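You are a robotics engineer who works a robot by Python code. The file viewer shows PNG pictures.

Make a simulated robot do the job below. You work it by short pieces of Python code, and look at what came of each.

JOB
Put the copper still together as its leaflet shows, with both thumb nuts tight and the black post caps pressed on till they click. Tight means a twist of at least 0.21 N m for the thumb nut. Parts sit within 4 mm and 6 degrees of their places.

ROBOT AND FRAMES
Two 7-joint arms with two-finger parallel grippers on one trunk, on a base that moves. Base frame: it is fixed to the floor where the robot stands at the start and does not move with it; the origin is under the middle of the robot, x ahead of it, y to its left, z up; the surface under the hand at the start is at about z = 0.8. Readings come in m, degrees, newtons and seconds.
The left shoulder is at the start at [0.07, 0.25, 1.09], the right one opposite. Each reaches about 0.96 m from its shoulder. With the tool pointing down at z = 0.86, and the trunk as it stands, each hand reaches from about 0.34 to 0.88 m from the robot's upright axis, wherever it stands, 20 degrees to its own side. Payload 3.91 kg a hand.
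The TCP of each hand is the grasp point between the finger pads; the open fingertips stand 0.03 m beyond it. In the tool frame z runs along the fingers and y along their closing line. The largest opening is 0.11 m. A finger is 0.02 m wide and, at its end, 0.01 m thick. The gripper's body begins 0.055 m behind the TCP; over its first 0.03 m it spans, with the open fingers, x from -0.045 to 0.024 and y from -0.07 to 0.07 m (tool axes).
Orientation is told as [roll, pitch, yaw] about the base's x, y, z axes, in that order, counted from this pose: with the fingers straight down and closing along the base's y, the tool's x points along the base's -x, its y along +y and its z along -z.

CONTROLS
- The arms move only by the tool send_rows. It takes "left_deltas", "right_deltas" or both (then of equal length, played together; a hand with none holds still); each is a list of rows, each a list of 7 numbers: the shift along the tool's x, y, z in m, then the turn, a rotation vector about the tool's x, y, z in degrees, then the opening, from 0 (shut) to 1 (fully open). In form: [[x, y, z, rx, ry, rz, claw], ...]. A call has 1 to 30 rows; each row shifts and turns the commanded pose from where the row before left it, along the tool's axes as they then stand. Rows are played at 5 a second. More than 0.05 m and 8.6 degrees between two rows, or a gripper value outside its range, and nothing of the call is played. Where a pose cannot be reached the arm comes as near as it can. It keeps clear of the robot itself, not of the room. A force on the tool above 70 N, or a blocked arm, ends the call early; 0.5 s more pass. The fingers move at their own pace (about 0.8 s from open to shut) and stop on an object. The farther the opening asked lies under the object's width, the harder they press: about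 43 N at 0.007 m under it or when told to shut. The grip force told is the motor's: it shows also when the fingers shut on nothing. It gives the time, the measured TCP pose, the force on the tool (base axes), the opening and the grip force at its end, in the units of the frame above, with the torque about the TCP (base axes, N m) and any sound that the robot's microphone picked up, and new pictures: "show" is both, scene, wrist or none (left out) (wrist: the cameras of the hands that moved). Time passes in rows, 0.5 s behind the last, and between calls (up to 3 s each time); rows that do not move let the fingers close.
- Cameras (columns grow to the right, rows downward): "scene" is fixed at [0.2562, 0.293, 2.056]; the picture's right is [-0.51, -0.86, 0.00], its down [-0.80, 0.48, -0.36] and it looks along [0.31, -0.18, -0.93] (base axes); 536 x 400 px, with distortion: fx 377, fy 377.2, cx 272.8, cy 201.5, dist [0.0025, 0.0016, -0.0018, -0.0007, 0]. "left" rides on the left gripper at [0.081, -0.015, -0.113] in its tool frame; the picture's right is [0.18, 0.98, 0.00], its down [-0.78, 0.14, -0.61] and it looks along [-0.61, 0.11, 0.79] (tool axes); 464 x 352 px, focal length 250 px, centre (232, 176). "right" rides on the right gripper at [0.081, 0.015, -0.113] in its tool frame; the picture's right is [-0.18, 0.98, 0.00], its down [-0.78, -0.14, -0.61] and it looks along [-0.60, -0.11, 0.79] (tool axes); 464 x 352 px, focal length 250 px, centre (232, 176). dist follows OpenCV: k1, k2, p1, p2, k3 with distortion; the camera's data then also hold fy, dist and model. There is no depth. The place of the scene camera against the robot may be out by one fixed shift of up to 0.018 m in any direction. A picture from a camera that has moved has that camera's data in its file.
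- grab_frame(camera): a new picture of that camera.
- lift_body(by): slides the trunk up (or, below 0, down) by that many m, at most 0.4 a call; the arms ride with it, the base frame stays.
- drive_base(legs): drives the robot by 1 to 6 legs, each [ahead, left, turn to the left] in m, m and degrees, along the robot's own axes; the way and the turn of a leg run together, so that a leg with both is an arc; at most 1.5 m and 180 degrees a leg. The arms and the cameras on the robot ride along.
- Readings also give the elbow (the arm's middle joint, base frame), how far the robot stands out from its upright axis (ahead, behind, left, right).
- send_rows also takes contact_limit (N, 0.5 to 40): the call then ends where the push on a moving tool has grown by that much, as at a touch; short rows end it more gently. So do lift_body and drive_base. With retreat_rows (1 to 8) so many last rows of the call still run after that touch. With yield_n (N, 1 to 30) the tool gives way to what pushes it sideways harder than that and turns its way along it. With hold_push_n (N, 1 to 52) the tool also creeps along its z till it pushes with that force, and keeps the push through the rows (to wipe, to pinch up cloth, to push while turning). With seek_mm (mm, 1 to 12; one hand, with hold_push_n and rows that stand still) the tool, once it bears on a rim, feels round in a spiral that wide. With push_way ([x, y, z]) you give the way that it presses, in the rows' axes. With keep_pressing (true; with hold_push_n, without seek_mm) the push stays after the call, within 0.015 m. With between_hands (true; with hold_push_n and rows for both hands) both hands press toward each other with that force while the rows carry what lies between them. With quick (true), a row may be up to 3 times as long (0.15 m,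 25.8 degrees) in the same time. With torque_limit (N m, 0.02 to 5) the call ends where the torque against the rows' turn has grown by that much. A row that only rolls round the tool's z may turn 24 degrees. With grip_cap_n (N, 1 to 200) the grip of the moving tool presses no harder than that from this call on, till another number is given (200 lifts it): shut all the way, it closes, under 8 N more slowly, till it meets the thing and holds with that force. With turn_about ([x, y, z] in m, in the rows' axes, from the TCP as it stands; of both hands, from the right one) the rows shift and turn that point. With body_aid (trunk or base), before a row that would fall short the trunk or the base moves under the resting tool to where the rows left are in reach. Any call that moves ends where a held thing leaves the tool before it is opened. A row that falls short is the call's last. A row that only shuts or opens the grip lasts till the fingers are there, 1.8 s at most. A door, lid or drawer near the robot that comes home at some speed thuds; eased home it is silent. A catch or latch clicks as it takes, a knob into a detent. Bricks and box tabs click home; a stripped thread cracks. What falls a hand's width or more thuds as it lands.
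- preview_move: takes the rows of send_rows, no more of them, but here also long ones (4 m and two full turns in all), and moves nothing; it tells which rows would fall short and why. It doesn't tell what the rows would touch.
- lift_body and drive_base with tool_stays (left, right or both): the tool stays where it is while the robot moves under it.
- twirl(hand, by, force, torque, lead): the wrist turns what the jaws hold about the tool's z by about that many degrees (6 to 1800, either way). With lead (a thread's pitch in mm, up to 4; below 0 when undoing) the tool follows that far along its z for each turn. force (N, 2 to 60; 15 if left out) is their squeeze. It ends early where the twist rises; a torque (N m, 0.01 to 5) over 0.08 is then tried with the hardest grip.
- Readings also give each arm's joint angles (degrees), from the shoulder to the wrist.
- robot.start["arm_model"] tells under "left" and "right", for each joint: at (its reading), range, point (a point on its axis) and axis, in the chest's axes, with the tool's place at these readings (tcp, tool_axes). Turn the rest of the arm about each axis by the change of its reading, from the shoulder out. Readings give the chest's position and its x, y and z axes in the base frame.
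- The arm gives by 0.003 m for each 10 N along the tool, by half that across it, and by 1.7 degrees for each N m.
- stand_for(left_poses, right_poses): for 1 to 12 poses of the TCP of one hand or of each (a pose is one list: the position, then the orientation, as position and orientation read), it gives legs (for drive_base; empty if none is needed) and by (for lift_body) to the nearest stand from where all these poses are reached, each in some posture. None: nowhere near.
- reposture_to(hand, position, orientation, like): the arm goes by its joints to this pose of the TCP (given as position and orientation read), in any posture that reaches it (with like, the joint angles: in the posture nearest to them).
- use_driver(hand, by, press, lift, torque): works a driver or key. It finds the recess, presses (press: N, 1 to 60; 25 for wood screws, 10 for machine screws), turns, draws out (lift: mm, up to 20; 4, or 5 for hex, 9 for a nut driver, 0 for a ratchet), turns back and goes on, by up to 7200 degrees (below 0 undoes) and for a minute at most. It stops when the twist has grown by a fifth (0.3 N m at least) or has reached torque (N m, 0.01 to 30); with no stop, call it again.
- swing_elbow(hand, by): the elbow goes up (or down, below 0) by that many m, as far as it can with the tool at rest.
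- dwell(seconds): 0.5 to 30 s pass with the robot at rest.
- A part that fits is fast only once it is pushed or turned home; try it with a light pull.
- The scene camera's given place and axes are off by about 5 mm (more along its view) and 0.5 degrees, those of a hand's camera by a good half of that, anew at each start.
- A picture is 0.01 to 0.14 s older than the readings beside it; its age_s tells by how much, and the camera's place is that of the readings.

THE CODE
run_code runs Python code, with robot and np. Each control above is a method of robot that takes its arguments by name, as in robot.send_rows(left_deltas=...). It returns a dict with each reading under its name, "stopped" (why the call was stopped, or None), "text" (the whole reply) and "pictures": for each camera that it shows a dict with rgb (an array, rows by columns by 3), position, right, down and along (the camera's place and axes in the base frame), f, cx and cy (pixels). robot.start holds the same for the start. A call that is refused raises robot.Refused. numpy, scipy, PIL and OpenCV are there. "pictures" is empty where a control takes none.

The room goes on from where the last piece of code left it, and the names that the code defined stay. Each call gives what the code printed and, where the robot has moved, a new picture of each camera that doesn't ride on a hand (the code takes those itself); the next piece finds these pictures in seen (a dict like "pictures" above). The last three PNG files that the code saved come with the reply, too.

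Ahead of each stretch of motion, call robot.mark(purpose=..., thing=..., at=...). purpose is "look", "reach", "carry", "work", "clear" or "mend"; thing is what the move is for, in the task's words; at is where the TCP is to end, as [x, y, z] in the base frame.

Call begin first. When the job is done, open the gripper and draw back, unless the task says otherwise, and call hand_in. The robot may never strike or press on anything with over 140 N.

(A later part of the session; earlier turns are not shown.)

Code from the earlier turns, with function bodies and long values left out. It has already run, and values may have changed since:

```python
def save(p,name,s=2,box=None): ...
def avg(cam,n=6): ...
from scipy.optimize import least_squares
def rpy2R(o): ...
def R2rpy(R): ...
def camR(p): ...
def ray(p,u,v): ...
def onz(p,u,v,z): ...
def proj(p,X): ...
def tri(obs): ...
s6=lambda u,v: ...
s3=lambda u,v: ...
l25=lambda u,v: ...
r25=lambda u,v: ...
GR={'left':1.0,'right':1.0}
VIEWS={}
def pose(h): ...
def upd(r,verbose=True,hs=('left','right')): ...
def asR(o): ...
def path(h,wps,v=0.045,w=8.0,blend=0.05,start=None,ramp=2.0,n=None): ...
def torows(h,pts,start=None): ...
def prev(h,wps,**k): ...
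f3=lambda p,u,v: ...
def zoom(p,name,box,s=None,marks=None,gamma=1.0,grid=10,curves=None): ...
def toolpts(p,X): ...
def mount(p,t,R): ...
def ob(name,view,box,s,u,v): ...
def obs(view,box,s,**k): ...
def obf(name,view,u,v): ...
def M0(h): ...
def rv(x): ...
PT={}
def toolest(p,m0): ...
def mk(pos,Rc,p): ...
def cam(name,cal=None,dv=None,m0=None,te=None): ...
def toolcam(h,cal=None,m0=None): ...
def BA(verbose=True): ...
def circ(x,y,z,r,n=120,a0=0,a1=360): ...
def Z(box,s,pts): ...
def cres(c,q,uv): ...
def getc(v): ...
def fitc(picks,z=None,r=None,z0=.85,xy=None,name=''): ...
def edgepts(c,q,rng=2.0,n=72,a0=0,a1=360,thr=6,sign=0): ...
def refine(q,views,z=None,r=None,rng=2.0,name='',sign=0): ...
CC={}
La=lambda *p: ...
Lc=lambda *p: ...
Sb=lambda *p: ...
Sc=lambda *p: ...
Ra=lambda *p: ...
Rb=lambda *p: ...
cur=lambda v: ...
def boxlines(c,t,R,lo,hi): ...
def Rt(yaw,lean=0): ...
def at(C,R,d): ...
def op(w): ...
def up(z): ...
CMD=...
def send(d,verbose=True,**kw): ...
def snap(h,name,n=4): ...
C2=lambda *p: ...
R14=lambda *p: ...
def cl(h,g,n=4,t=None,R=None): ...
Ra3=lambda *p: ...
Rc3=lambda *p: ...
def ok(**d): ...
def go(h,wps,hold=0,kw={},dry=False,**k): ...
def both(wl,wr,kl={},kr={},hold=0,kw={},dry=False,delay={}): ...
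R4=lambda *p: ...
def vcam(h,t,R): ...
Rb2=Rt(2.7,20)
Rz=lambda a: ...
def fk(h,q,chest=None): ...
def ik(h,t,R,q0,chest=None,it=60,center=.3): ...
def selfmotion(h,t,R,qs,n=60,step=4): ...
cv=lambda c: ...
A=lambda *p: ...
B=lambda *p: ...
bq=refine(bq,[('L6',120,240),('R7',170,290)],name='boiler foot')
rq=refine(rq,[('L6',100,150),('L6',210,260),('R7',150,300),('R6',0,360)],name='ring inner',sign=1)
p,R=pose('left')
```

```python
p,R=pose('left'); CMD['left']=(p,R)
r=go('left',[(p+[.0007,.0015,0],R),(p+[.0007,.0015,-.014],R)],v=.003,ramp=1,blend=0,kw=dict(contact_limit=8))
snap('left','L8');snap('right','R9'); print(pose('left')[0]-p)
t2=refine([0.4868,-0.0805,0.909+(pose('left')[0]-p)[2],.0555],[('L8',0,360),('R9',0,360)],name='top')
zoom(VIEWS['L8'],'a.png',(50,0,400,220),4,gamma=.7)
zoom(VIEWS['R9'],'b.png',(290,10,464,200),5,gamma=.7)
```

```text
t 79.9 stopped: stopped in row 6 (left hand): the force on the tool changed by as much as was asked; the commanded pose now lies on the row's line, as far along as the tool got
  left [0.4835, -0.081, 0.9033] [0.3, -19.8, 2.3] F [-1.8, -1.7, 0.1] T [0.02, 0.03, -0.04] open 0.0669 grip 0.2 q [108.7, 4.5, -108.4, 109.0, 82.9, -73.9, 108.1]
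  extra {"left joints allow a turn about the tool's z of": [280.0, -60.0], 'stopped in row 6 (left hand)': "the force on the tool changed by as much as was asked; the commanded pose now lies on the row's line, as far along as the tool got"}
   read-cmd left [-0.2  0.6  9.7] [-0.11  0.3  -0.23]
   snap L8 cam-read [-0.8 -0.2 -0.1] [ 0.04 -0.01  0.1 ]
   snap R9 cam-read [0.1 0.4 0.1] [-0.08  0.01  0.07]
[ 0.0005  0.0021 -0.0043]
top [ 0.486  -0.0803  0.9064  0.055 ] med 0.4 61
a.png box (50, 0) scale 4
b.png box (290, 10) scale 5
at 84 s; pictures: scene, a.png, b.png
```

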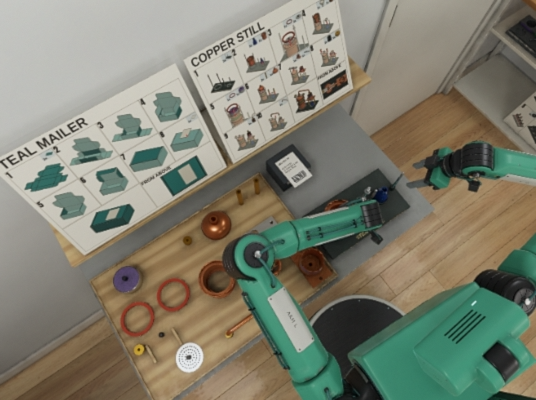

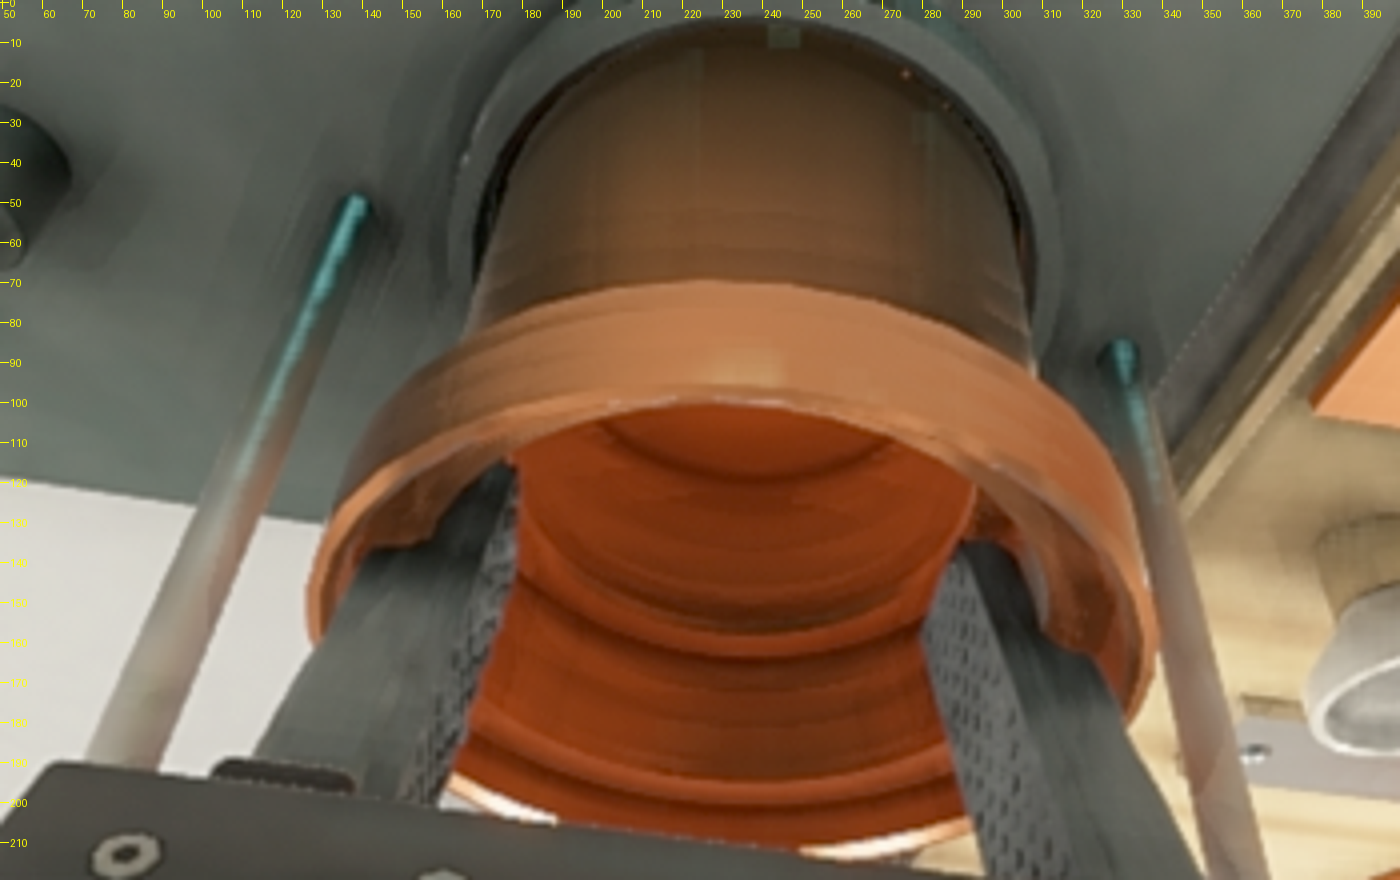

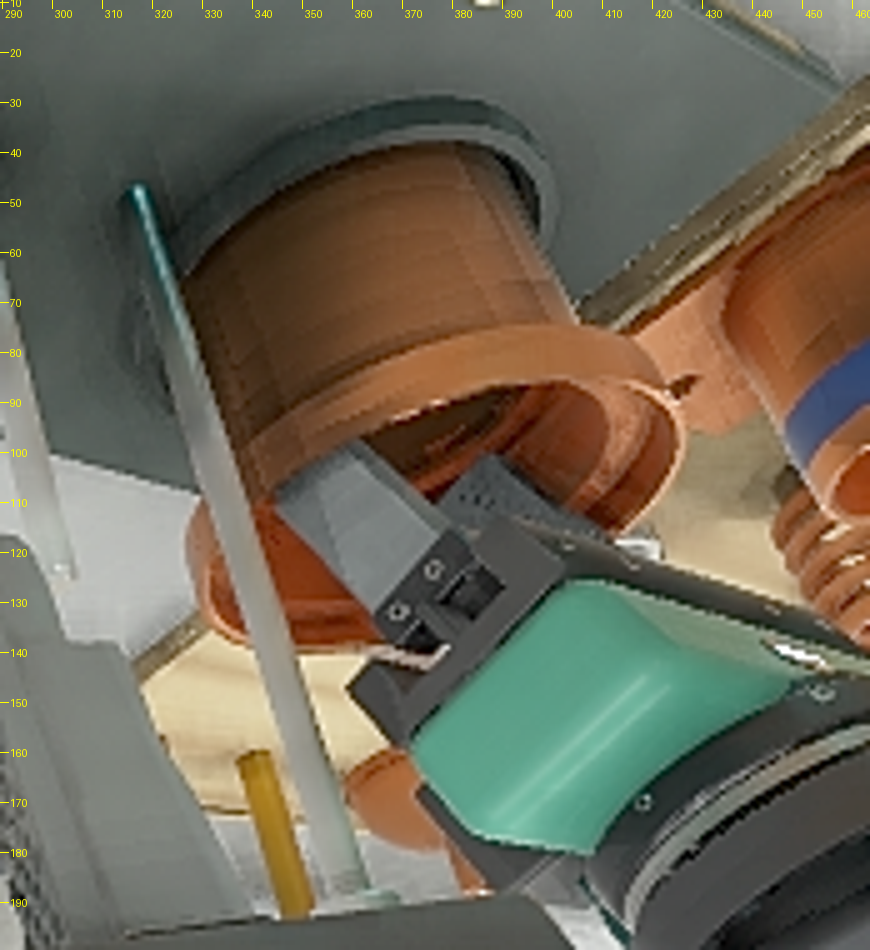

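```python
p,R=pose('left'); CMD['left']=(p,R)
robot.mark(purpose='clear',thing='boiler',at=list(p+[-.02,0,.06]))
send({'left':cl('left',op(.05),1)},verbose=False)
Cs=np.array([.3657,.5468,.8205]); pre=at(Cs,Rb2,.023+.055)
robot.mark(purpose='reach',thing='sieve plate',at=list(at(Cs,Rb2,.023)))
go('left',[(p+[-.015,0,.06],Rb2,op(.04)),([0.40,-0.06,1.01],Rb2),([0.41,0.08,1.02],Rb2),([0.44,0.28,1.0],Rb2),([0.36,0.52,.94],Rb2),(pre,Rb2)],v=[.025,.035,.045,.045,.045,.025],blend=[.03,.04,.06,.08,.04])
snap('left','L9');snap('right','R10'); S3=avg('scene',6); S3['hand']=None; VIEWS['S3']=S3
c=cam('L9')
q=refine([.3657,.5468,.809,.042],['L9','L0'],name='sieve',rng=3)
B0=refine([0.4868,-0.0805,0.904,.0555],['R10','S3'],name='boiler top')
zoom(VIEWS['L9'],'a.png',(100,0,400,220),5,gamma=1.,curves=[proj(c,circ(*q,n=50))],marks=proj(c,[PT['knob']]))
zoom(VIEWS['R10'],'b.png',(290,10,464,200),5,gamma=.7,curves=[proj(cam('R10'),circ(*B0,n=50))])
zoom(S3,'c.png',(290,160,420,270),8,gamma=.7,curves=[proj(cam('S3'),circ(*B0,n=50))])
```

```text
t 91.2 stopped: None
  left [0.3388, 0.5467, 0.8943] [0.0, -20.1, 2.8] F [0.1, -0.1, -0.4] T [0.0, 0.03, 0.01] open 0.0398 grip 0.1 q [116.8, 119.3, -110.2, 131.1, 77.1, -81.6, 16.0]
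  extra {"left joints allow a turn about the tool's z of": [190.0, -160.0]}
   read-cmd left [-3.4  3.3 -3.4] [-0.17 -0.51  0.33]
   snap L9 cam-read [-0.5  0.2  0.7] [-0.06  0.04  0.01]
   snap R10 cam-read [-0.3 -2.1  0. ] [ 0.18 -0.22  0.14]
sieve [0.3666 0.5472 0.81   0.0423] med 0.22 140
boiler top [ 0.486  -0.0814  0.9052  0.0545] med 0.39 111
a.png box (100, 0) scale 5
b.png box (290, 10) scale 5
c.png box (290, 160) scale 8
at 91 s; pictures: scene, a.png, b.png, c.png
```

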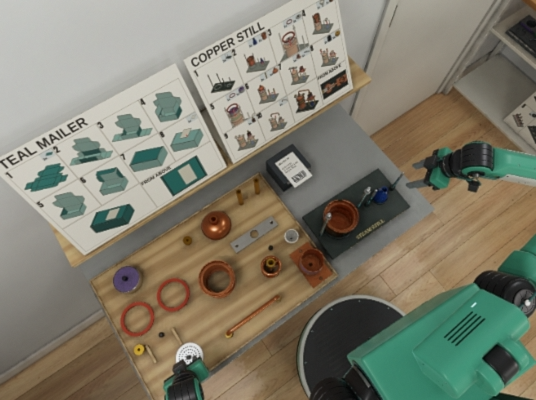

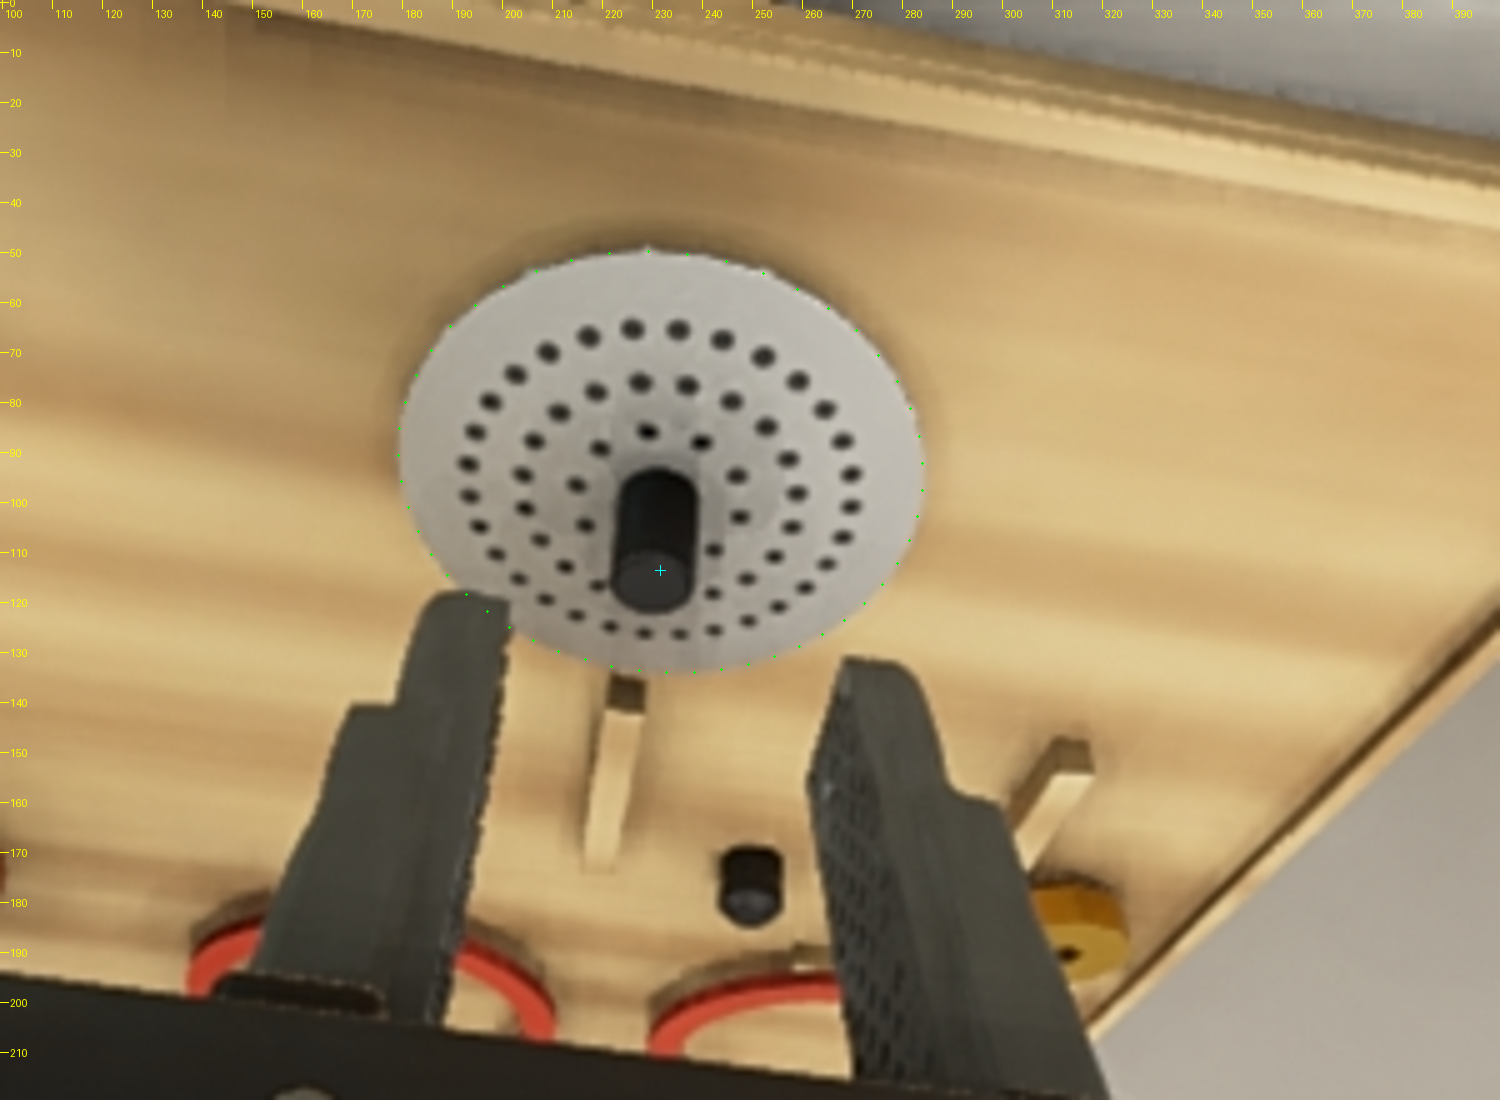

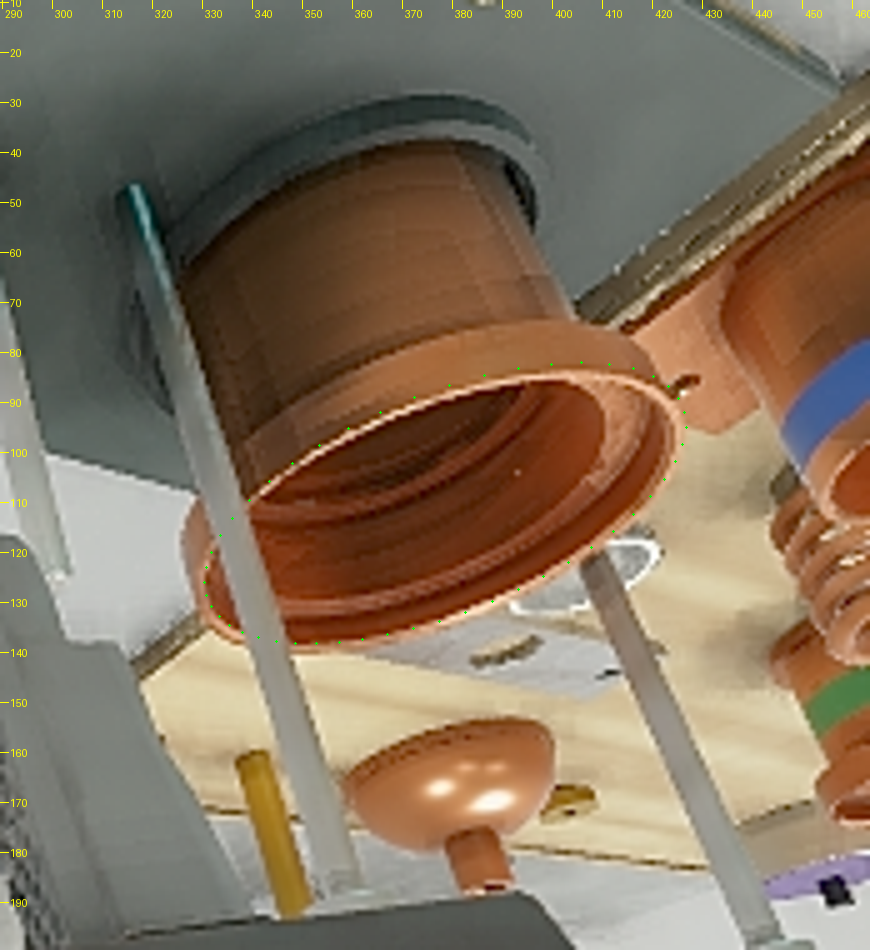

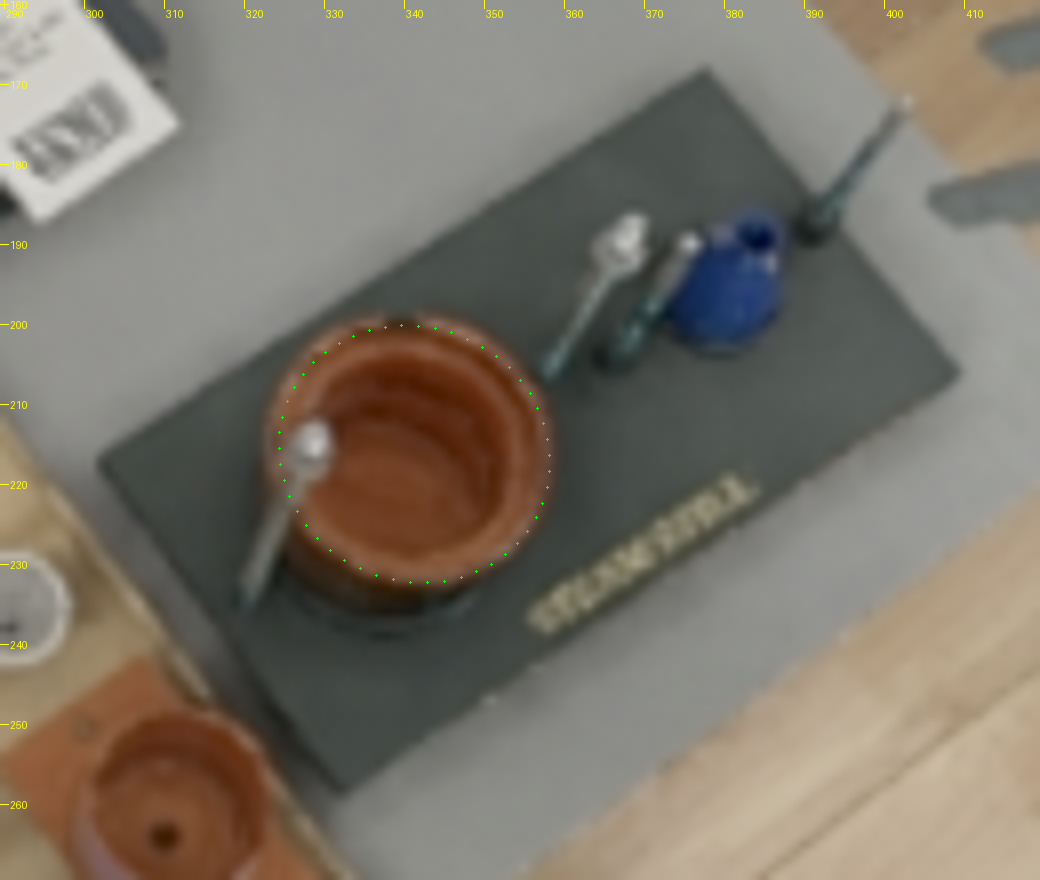

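```python
def here(h,name):
    """offset between the arm's reading and the best estimate of the pose in this view"""
    return cam(name)['tcp']-pose(h)[0]
def grasp(h,t,R,g_pre,g_close,v=.018,nclose=3,via=[],kw={}):
    rows=torows(h,path(h,via+[(t,R,g_pre)],v=v))
    rows+=[[0,0,0,0,0,0,g_pre]]+[[0,0,0,0,0,0,g_close]]*nclose
    ok(**{h:rows}); return send({h:rows},**kw)
Cs=np.array([.3666,.5472,.8215]); t=at(Cs,Rb2,.023)-here('left','L9')
robot.mark(purpose='reach',thing='sieve plate',at=list(t))
grasp('left',t,Rb2,op(.028),op(.006))
snap('left','L10'); c=cam('L10')
q=refine([.3666,.5472,.81,.0423],['L10'],r=.0422,name='sieve',rng=3); print(q[:3]-c['tcp'])
zoom(VIEWS['L10'],'a.png',(100,0,400,220),5,gamma=1.,curves=[proj(c,circ(*q,n=50))])
```

```text
t 93.7 stopped: None
  left [0.3582, 0.546, 0.8438] [-0.3, -20.0, 2.8] F [-0.1, 0.0, 0.4] T [-0.04, -0.01, 0.0] open 0.0129 grip 29.2 q [116.2, 116.7, -119.5, 128.1, 71.8, -73.3, 17.6]
  extra {'left_mean force': [0.1, 0.29, 0.1], 'right_mean force': [0.2, -0.04, -0.32], "left joints allow a turn about the tool's z of": [190.0, -160.0]}
   read-cmd left [-3.8  2.5 -2.2] [-0.45 -0.52  0.33]
   snap L10 cam-read [-0.7  1.4 -0.6] [-0.04 -0.05  0.14]
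sieve [0.3652 0.5476 0.8106 0.0422] med 0.1 58
[ 0.0074  0.0009 -0.0329]
a.png box (100, 0) scale 5
at 94 s; pictures: scene, a.png
```

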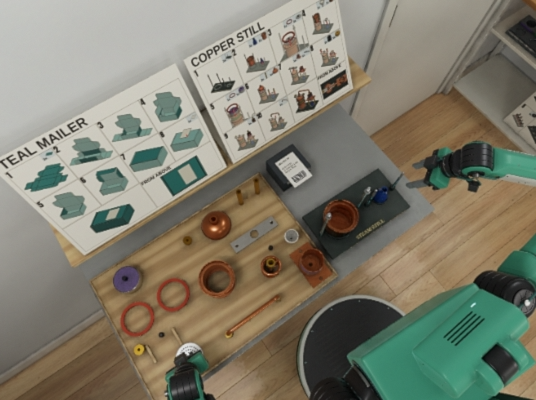

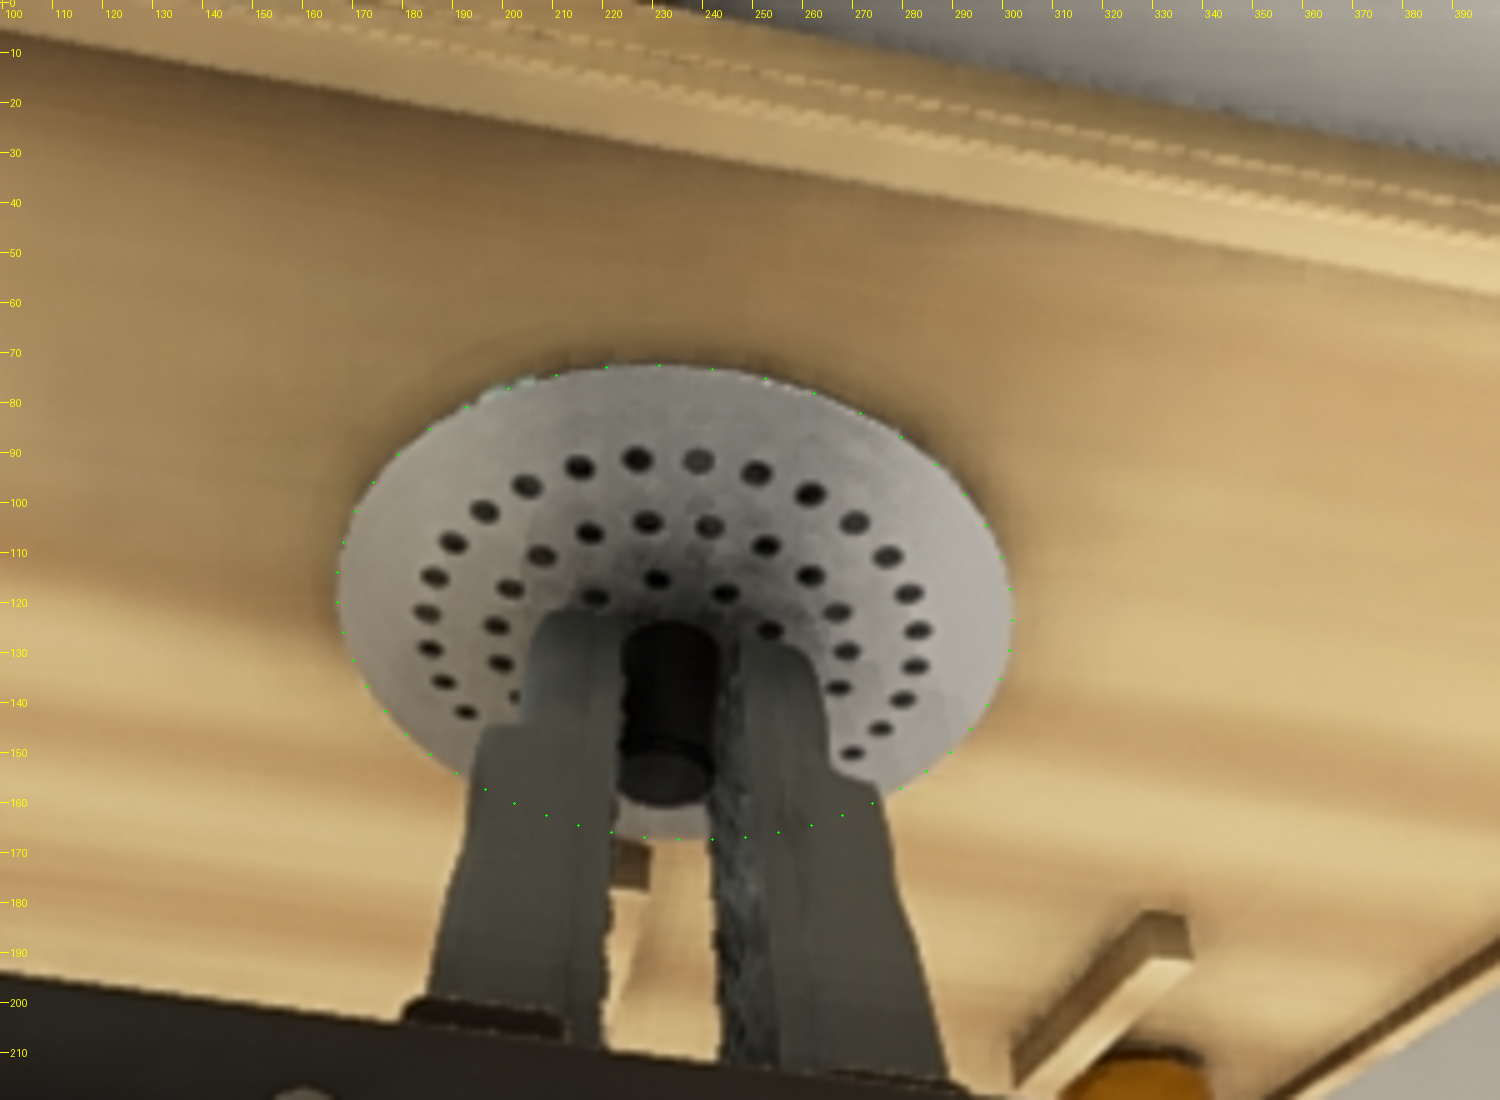

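```python
AX=np.array([.4866,-.0808]); offS=np.array([.0074,.0006,-.033])
def toStack(first,tpre,R,zt=1.0,**k):
    return go('left',first+[([0.44,0.28,zt],R),([0.40,0.06,zt+.005],R),([0.395,-0.075,zt-.005],R),(tpre+[0,0,.028],R),(tpre,R)],v=[.03]*len(first)+[.045,.045,.04,.03,.015],blend=[.04]*len(first)+[.08,.06,.04,.015],**k)
p,R=pose('left'); tpre=np.r_[AX,.912]-offS
robot.mark(purpose='carry',thing='sieve plate into the boiler',at=list(np.r_[AX,.867]-offS))
toStack([(p+[0.01,0,.09],Rb2)],tpre,Rb2)
snap('left','L11');snap('right','R11'); c=cam('L11')
q=refine([*(c['tcp']+offS),.0422],['L11'],r=.0422,name='sieve',rng=2); print(q[:3]-c['tcp'])
cv=lambda c:[proj(c,circ(*q,n=50)),proj(c,circ(*AX,.9045,.056,n=60)),proj(c,circ(*AX,.894,.044,n=60))]
zoom(VIEWS['L11'],'a.png',(100,0,400,220),5,gamma=.75,curves=cv(c),marks=proj(c,[PT[k] for k in ('rodRb','rodLb')]))
zoom(VIEWS['R11'],'b.png',(290,50,464,200),7,gamma=.75,curves=cv(cam('R11')),marks=proj(cam('R11'),[PT[k] for k in ('rodRb','rodLb','post1')]))
```

```text
t 99.5 stopped: None
  left [0.4793, -0.0819, 0.943] [0.5, -19.8, 2.6] F [-0.5, -0.2, 0.3] T [0.0, -0.01, -0.01] open 0.0129 grip 29.0 q [111.8, 5.2, -105.2, 109.4, 86.9, -76.3, 106.8]
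  extra {"left joints allow a turn about the tool's z of": [270.0, -60.0]}
   read-cmd left [-1.   3.4  1.8] [ 0.01 -0.3   0.4 ]
   snap L11 cam-read [-1.   0.4 -0.6] [-0.04  0.02 -0.06]
   snap R11 cam-read [-0.8  0.8  0.7] [0.14 0.02 0.02]
sieve [ 0.4853 -0.0805  0.9105  0.0422] med 0.18 59
[ 0.0065  0.0012 -0.0322]
a.png box (100, 0) scale 5
b.png box (290, 50) scale 7
at 100 s; pictures: scene, a.png, b.png
```

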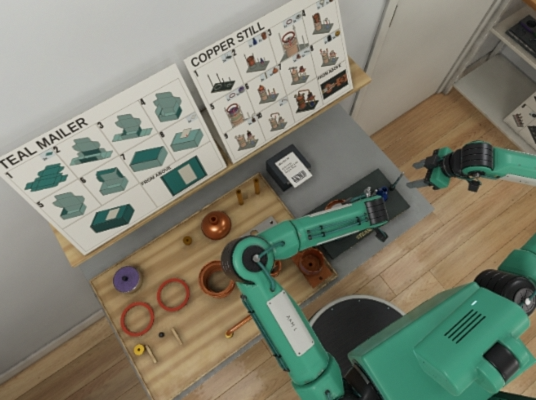

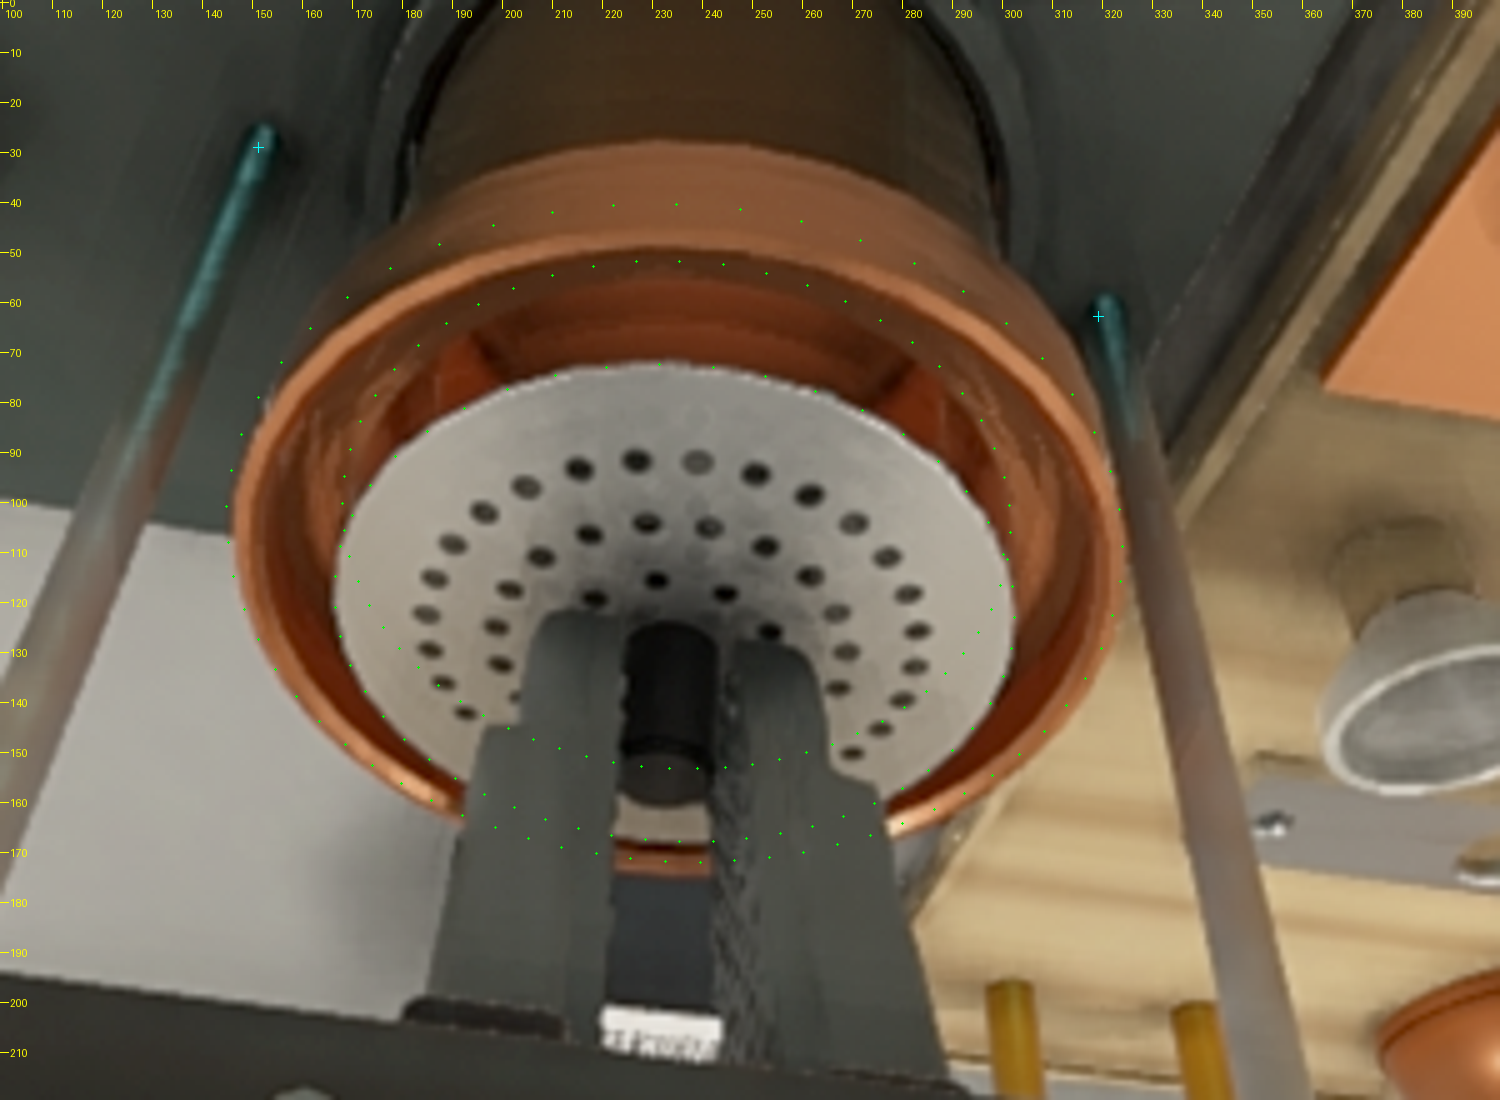

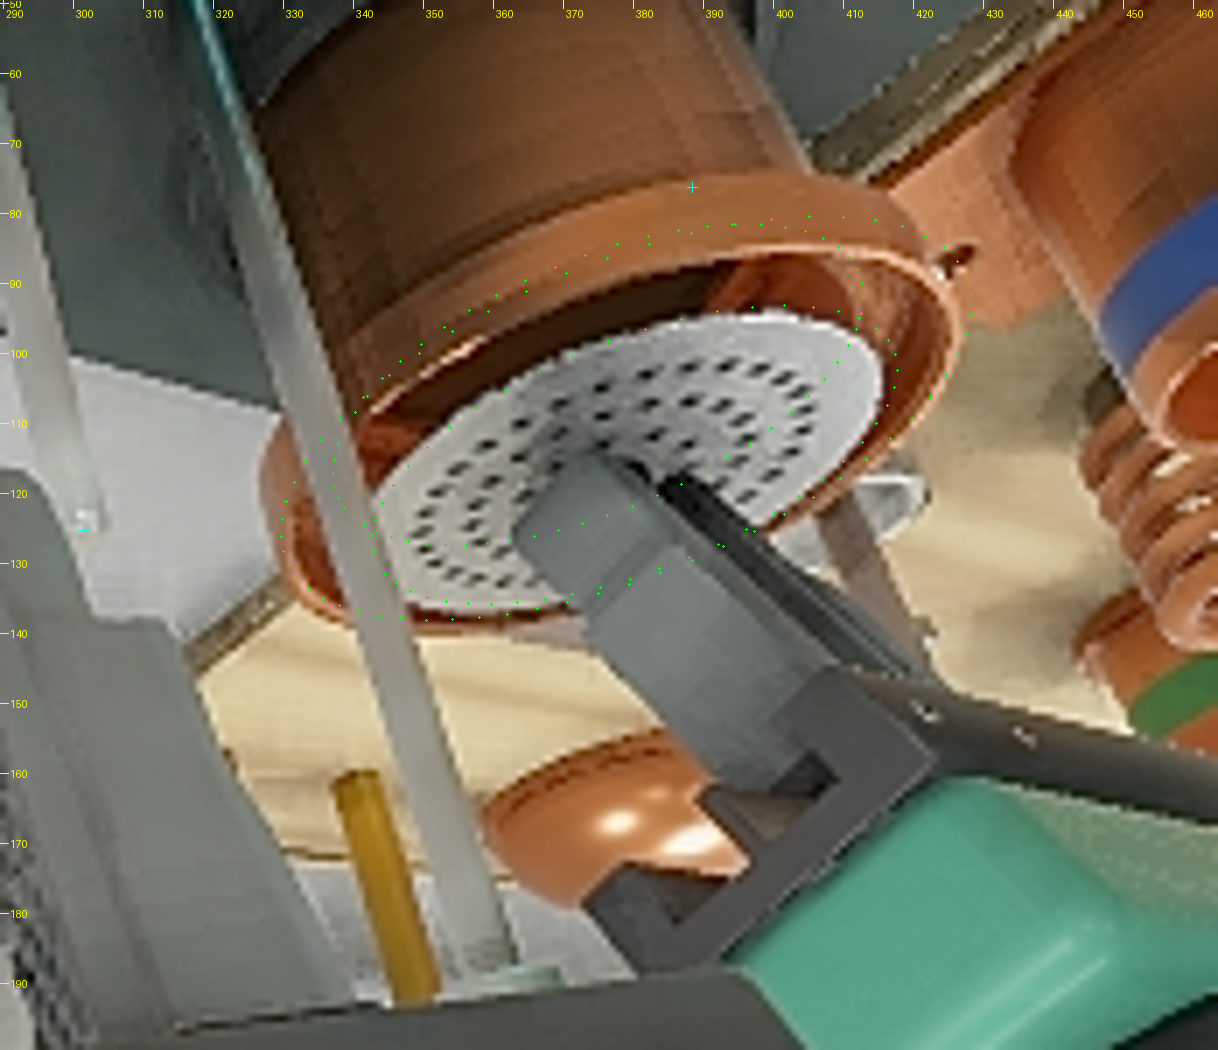

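```python
def circ3(q,n=360):
    R=rv([q[4],q[5],0]); return q[:3]+circ(0,0,0,q[3],n)@R.T
def res3(c,q,uv):
    P=proj(c,circ3(q)); uv=np.asarray(uv,float)
    i=np.argmin(((P[None]-uv[:,None])**2).sum(2),1); t=P[(i+1)%360]-P[i-1]; t/=np.linalg.norm(t,axis=1)[:,None]
    d=uv-P[i]; return d[:,0]*t[:,1]-d[:,1]*t[:,0]
def fit3(picks,q0,r=None,name=''):
    C=[(getc(v),uv) for v,uv in picks.items()]; q0=np.r_[q0[:4],0,0]; free=np.ones(6,bool)
    if r: q0[3]=r; free[3]=False
    def full(x): q=q0.copy(); q[free]=x; return q
    s=least_squares(lambda x:np.concatenate([res3(c,full(x),uv) for c,uv in C]),q0[free],x_scale=[.001]*(free.sum()-2)+[.02]*2,loss='soft_l1',f_scale=.5)
    q=full(s.x); print(name,q[:4],'tilt about x,y',np.degrees(q[4:]).round(1),'rms',np.sqrt(np.mean(s.fun**2)).round(2)); return q
A=lambda *p:Z((100,0),5,p); B=lambda *p:Z((290,50),7,p)
inner={'L11':A((252,540),(290,420),(400,315),(520,266),(660,246),(800,262),(940,320),(1050,420),(1108,560),(1080,665),(990,760),(900,812),(660,853),(440,790),(330,705),(275,625)),
'R11':B((298,560),(380,408),(500,335),(640,275),(780,249),(880,262),(935,305),(945,350),(900,435),(800,510),(500,618),(350,608))}
outer={'L11':A((233,540),(275,408),(390,298),(515,249),(660,229),(805,246),(950,305),(1065,408),(1128,560),(1098,675),(1003,775),(910,830),(660,877),(430,808),(315,720),(258,635))}
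q=fit3(inner,[*AX,.905,.053],name='inner'); fitc(inner,name='inner level'); fit3({'L11':inner['L11']},[*AX,.905,.053],name='L only',r=q[3]); fit3(outer,[*AX,.905,.056],r=.056,name='outer'); fitc(outer,r=.056,z0=.905,name='outer level')
print('tray reference');A1=lambda *p:Z((150,0),7,p)
fit3({'L1':A1((52,760),(90,880),(145,972),(305,1087),(450,1138),(610,1158),(790,1132),(1000,1000),(1060,910),(1085,800),(550,404),(350,440),(800,452))},CC['boil'],r=.056)
```

```text
inner [ 0.4867 -0.08    0.9054  0.0531] tilt about x,y [-0.4  1.1] rms 0.94
inner level [ 0.4867 -0.08    0.9056  0.0528] rms 1.01
L only [ 0.4866 -0.08    0.9052  0.0531] tilt about x,y [-0.5  1.3] rms 0.47
outer [ 0.4883 -0.0797  0.9052  0.056 ] tilt about x,y [-0.1  0.2] rms 0.53
outer level [ 0.4885 -0.0797  0.9052  0.056 ] rms 0.53
tray reference
 [0.6962 0.4863 0.896  0.056 ] tilt about x,y [-0.8 -0.5] rms 0.49
at 100 s; pictures: none, as the robot has not moved
```

```python
qi=refine([.4872,-.0799,.9053,.053],['L11'],z=.9053,name='lip inner',sign=1,rng=2.5)
qo=refine([.4880,-.0799,.9053,.056],['L11'],z=.9053,name='lip outer',rng=2.)
qs=refine([.4853,-.0805,.9105,.0422],['L11'],r=.0422,name='sieve',rng=2)
d=np.r_[(qi[:2]+qo[:2])/2-qs[:2],0]; print(d)
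p,R=pose('left'); CMD['left']=(p,R)
d=np.clip(d,-.003,.003)
r=go('left',[(p+d+[0,0,-.007],R),(p+d+[0,0,-.05],R)],v=.005,ramp=1,blend=0,kw=dict(contact_limit=3))
snap('left','L12'); print(pose('left')[0]-p,'disc z',cam('L12')['tcp'][2]-.0325)
zoom(VIEWS['L12'],'a.png',(100,0,400,220),5,gamma=.75)
```

```text
lip inner [ 0.4863 -0.0802  0.9053  0.0523] med 0.2 53
lip outer [ 0.4884 -0.0797  0.9053  0.0562] med 0.18 59
sieve [ 0.4853 -0.0805  0.9105  0.0422] med 0.19 59
[0.0021 0.0006 0.    ]
t 102.2 stopped: stopped in row 11 (left hand): the force on the tool changed by as much as was asked; the commanded pose now lies on the row's line, as far along as the tool got
  left [0.4818, -0.0809, 0.9024] [0.5, -19.8, 2.6] F [-0.2, -0.4, -0.7] T [0.02, 0.07, 0.0] open 0.0129 grip 29.6 q [108.3, 4.3, -108.1, 109.1, 82.6, -74.5, 108.6]
  extra {"left joints allow a turn about the tool's z of": [280.0, -60.0], 'stopped in row 11 (left hand)': "the force on the tool changed by as much as was asked; the commanded pose now lies on the row's line, as far along as the tool got"}
   read-cmd left [0.4 0.4 9.4] [0. 0. 0.]
   snap L12 cam-read [ 0.3 -1.3 -0.6] [-0.08 -0.03  0.08]
[ 0.0025  0.001  -0.0406] disc z 0.8696250436169819
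a.png box (100, 0) scale 5
at 102 s; pictures: scene, a.png
```

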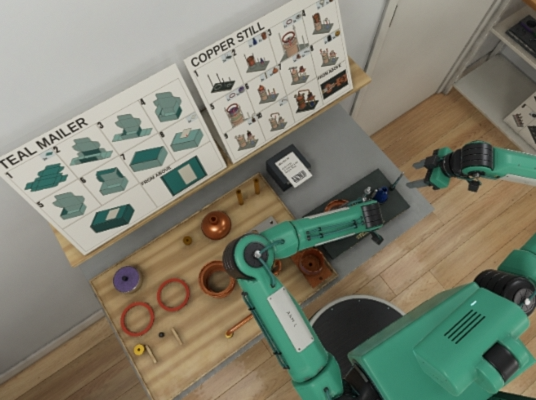

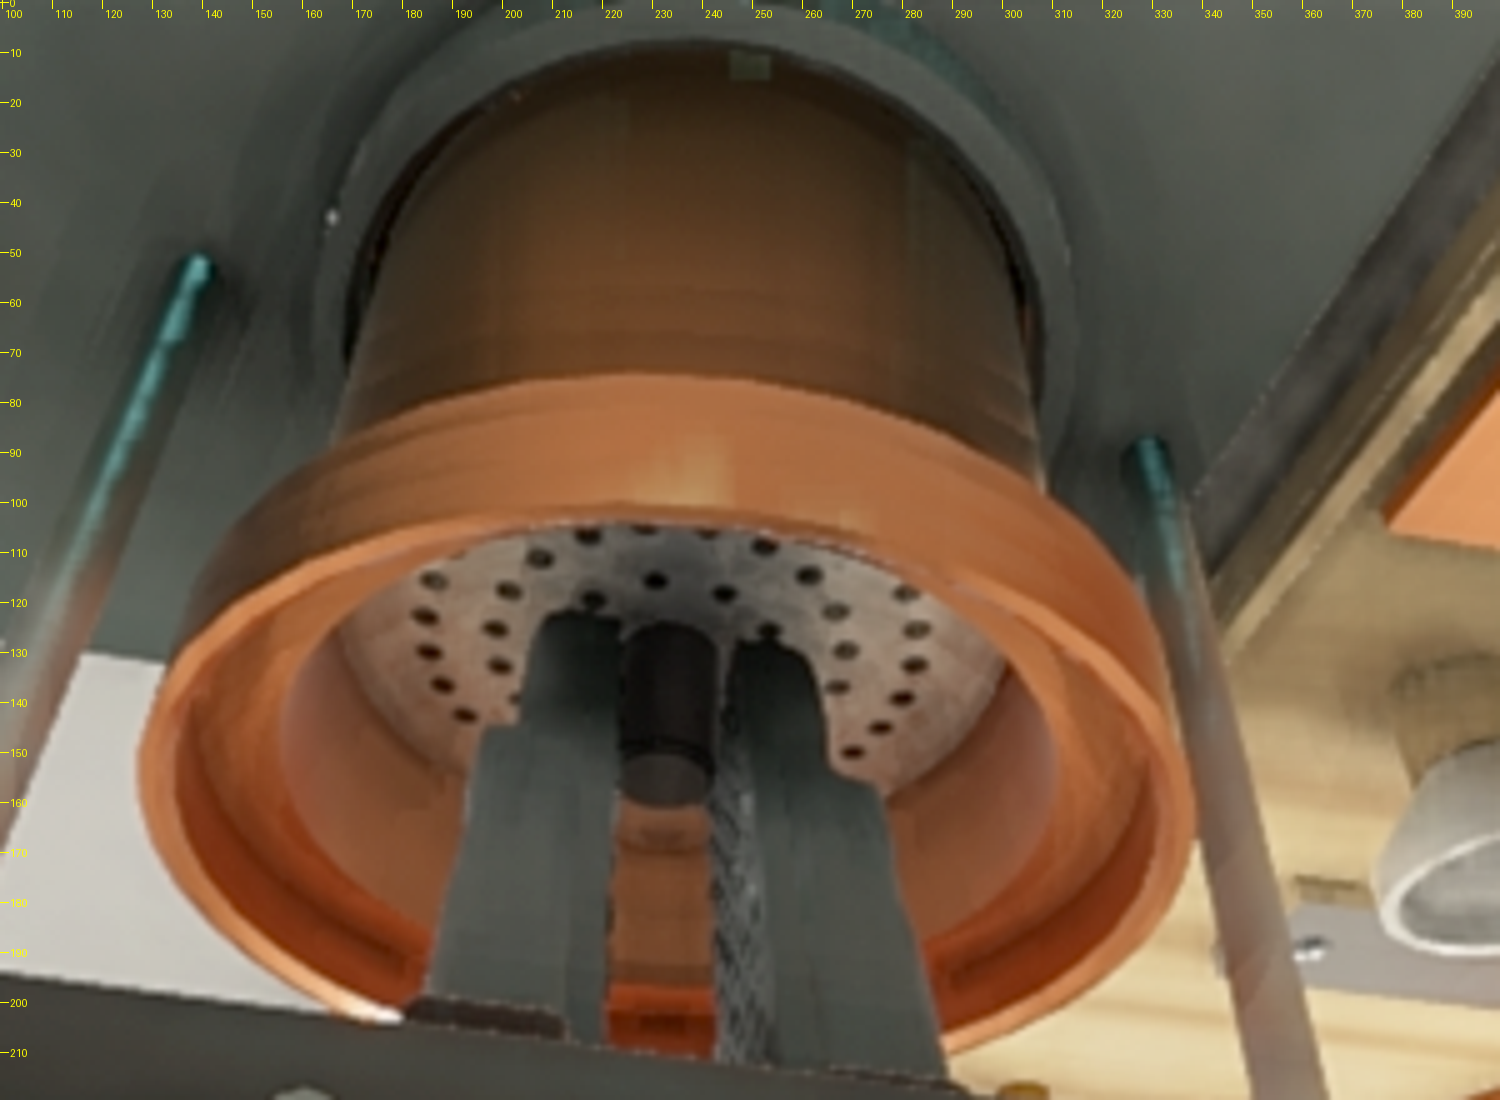

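```python
p,R=pose('left')
robot.mark(purpose='clear',thing='sieve plate',at=list(p+[-.015,0,.06]))
rows=[[0,0,0,0,0,0,op(.028)]]*2; GR['left']=op(.028)
Rv=Rt(3,0); G1=np.array([.5595,.5062,.821])
robot.mark(purpose='reach',thing='first red gasket',at=[G1[0],G1[1],.841])
rows+=torows('left',path('left',[(p+[-.015,0,.055],Rb2),([0.40,-0.065,1.0],Rb2),([0.41,0.08,1.02],Rt(3,15),op(.035)),([0.50,0.30,1.0],Rt(3,5),op(.045)),([G1[0],G1[1],.94],Rv),([G1[0],G1[1],.885],Rv)],v=[.025,.035,.045,.045,.045,.025],blend=[.03,.04,.06,.08,.04]))
ok(left=rows); send({'left':rows})
snap('left','L13'); snap('right','R12'); c=cam('L13')
qo=refine([*G1,.052],['L13'],z=.821,name='outer',rng=3); qi=refine([*G1,.0415],['L13'],z=.821,name='inner',rng=3)
zoom(VIEWS['L13'],'a.png',(100,0,400,220),5,gamma=1.,curves=[proj(c,circ(*q,n=50)) for q in (qo,qi)])
zoom(VIEWS['R12'],'b.png',(290,50,464,200),5,gamma=.75)
```

```text
t 108.2 stopped: None
  left [0.5607, 0.505, 0.8821] [-0.2, -0.2, 2.7] F [0.0, -0.4, -1.2] T [0.0, -0.02, -0.01] open 0.0454 grip 0.0 q [102.5, 72.0, -108.7, 95.0, 93.3, -82.6, 24.9]
  extra {"left joints allow a turn about the tool's z of": [190.0, -140.0]}
   read-cmd left [ 1.2 -1.2 -2.9] [-0.19 -0.21 -0.3 ]
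   snap L13 cam-read [ 1.3 -0.5 -0.1] [0.06 0.1  0.09]
   snap R12 cam-read [0.6 0.5 0.6] [ 0.11 -0.04  0.11]
outer [0.5601 0.5084 0.821  0.0515] med 0.19 55
inner [0.5602 0.5086 0.821  0.0421] med 0.11 60
a.png box (100, 0) scale 5
b.png box (290, 50) scale 5
at 108 s; pictures: scene, a.png, b.png
```

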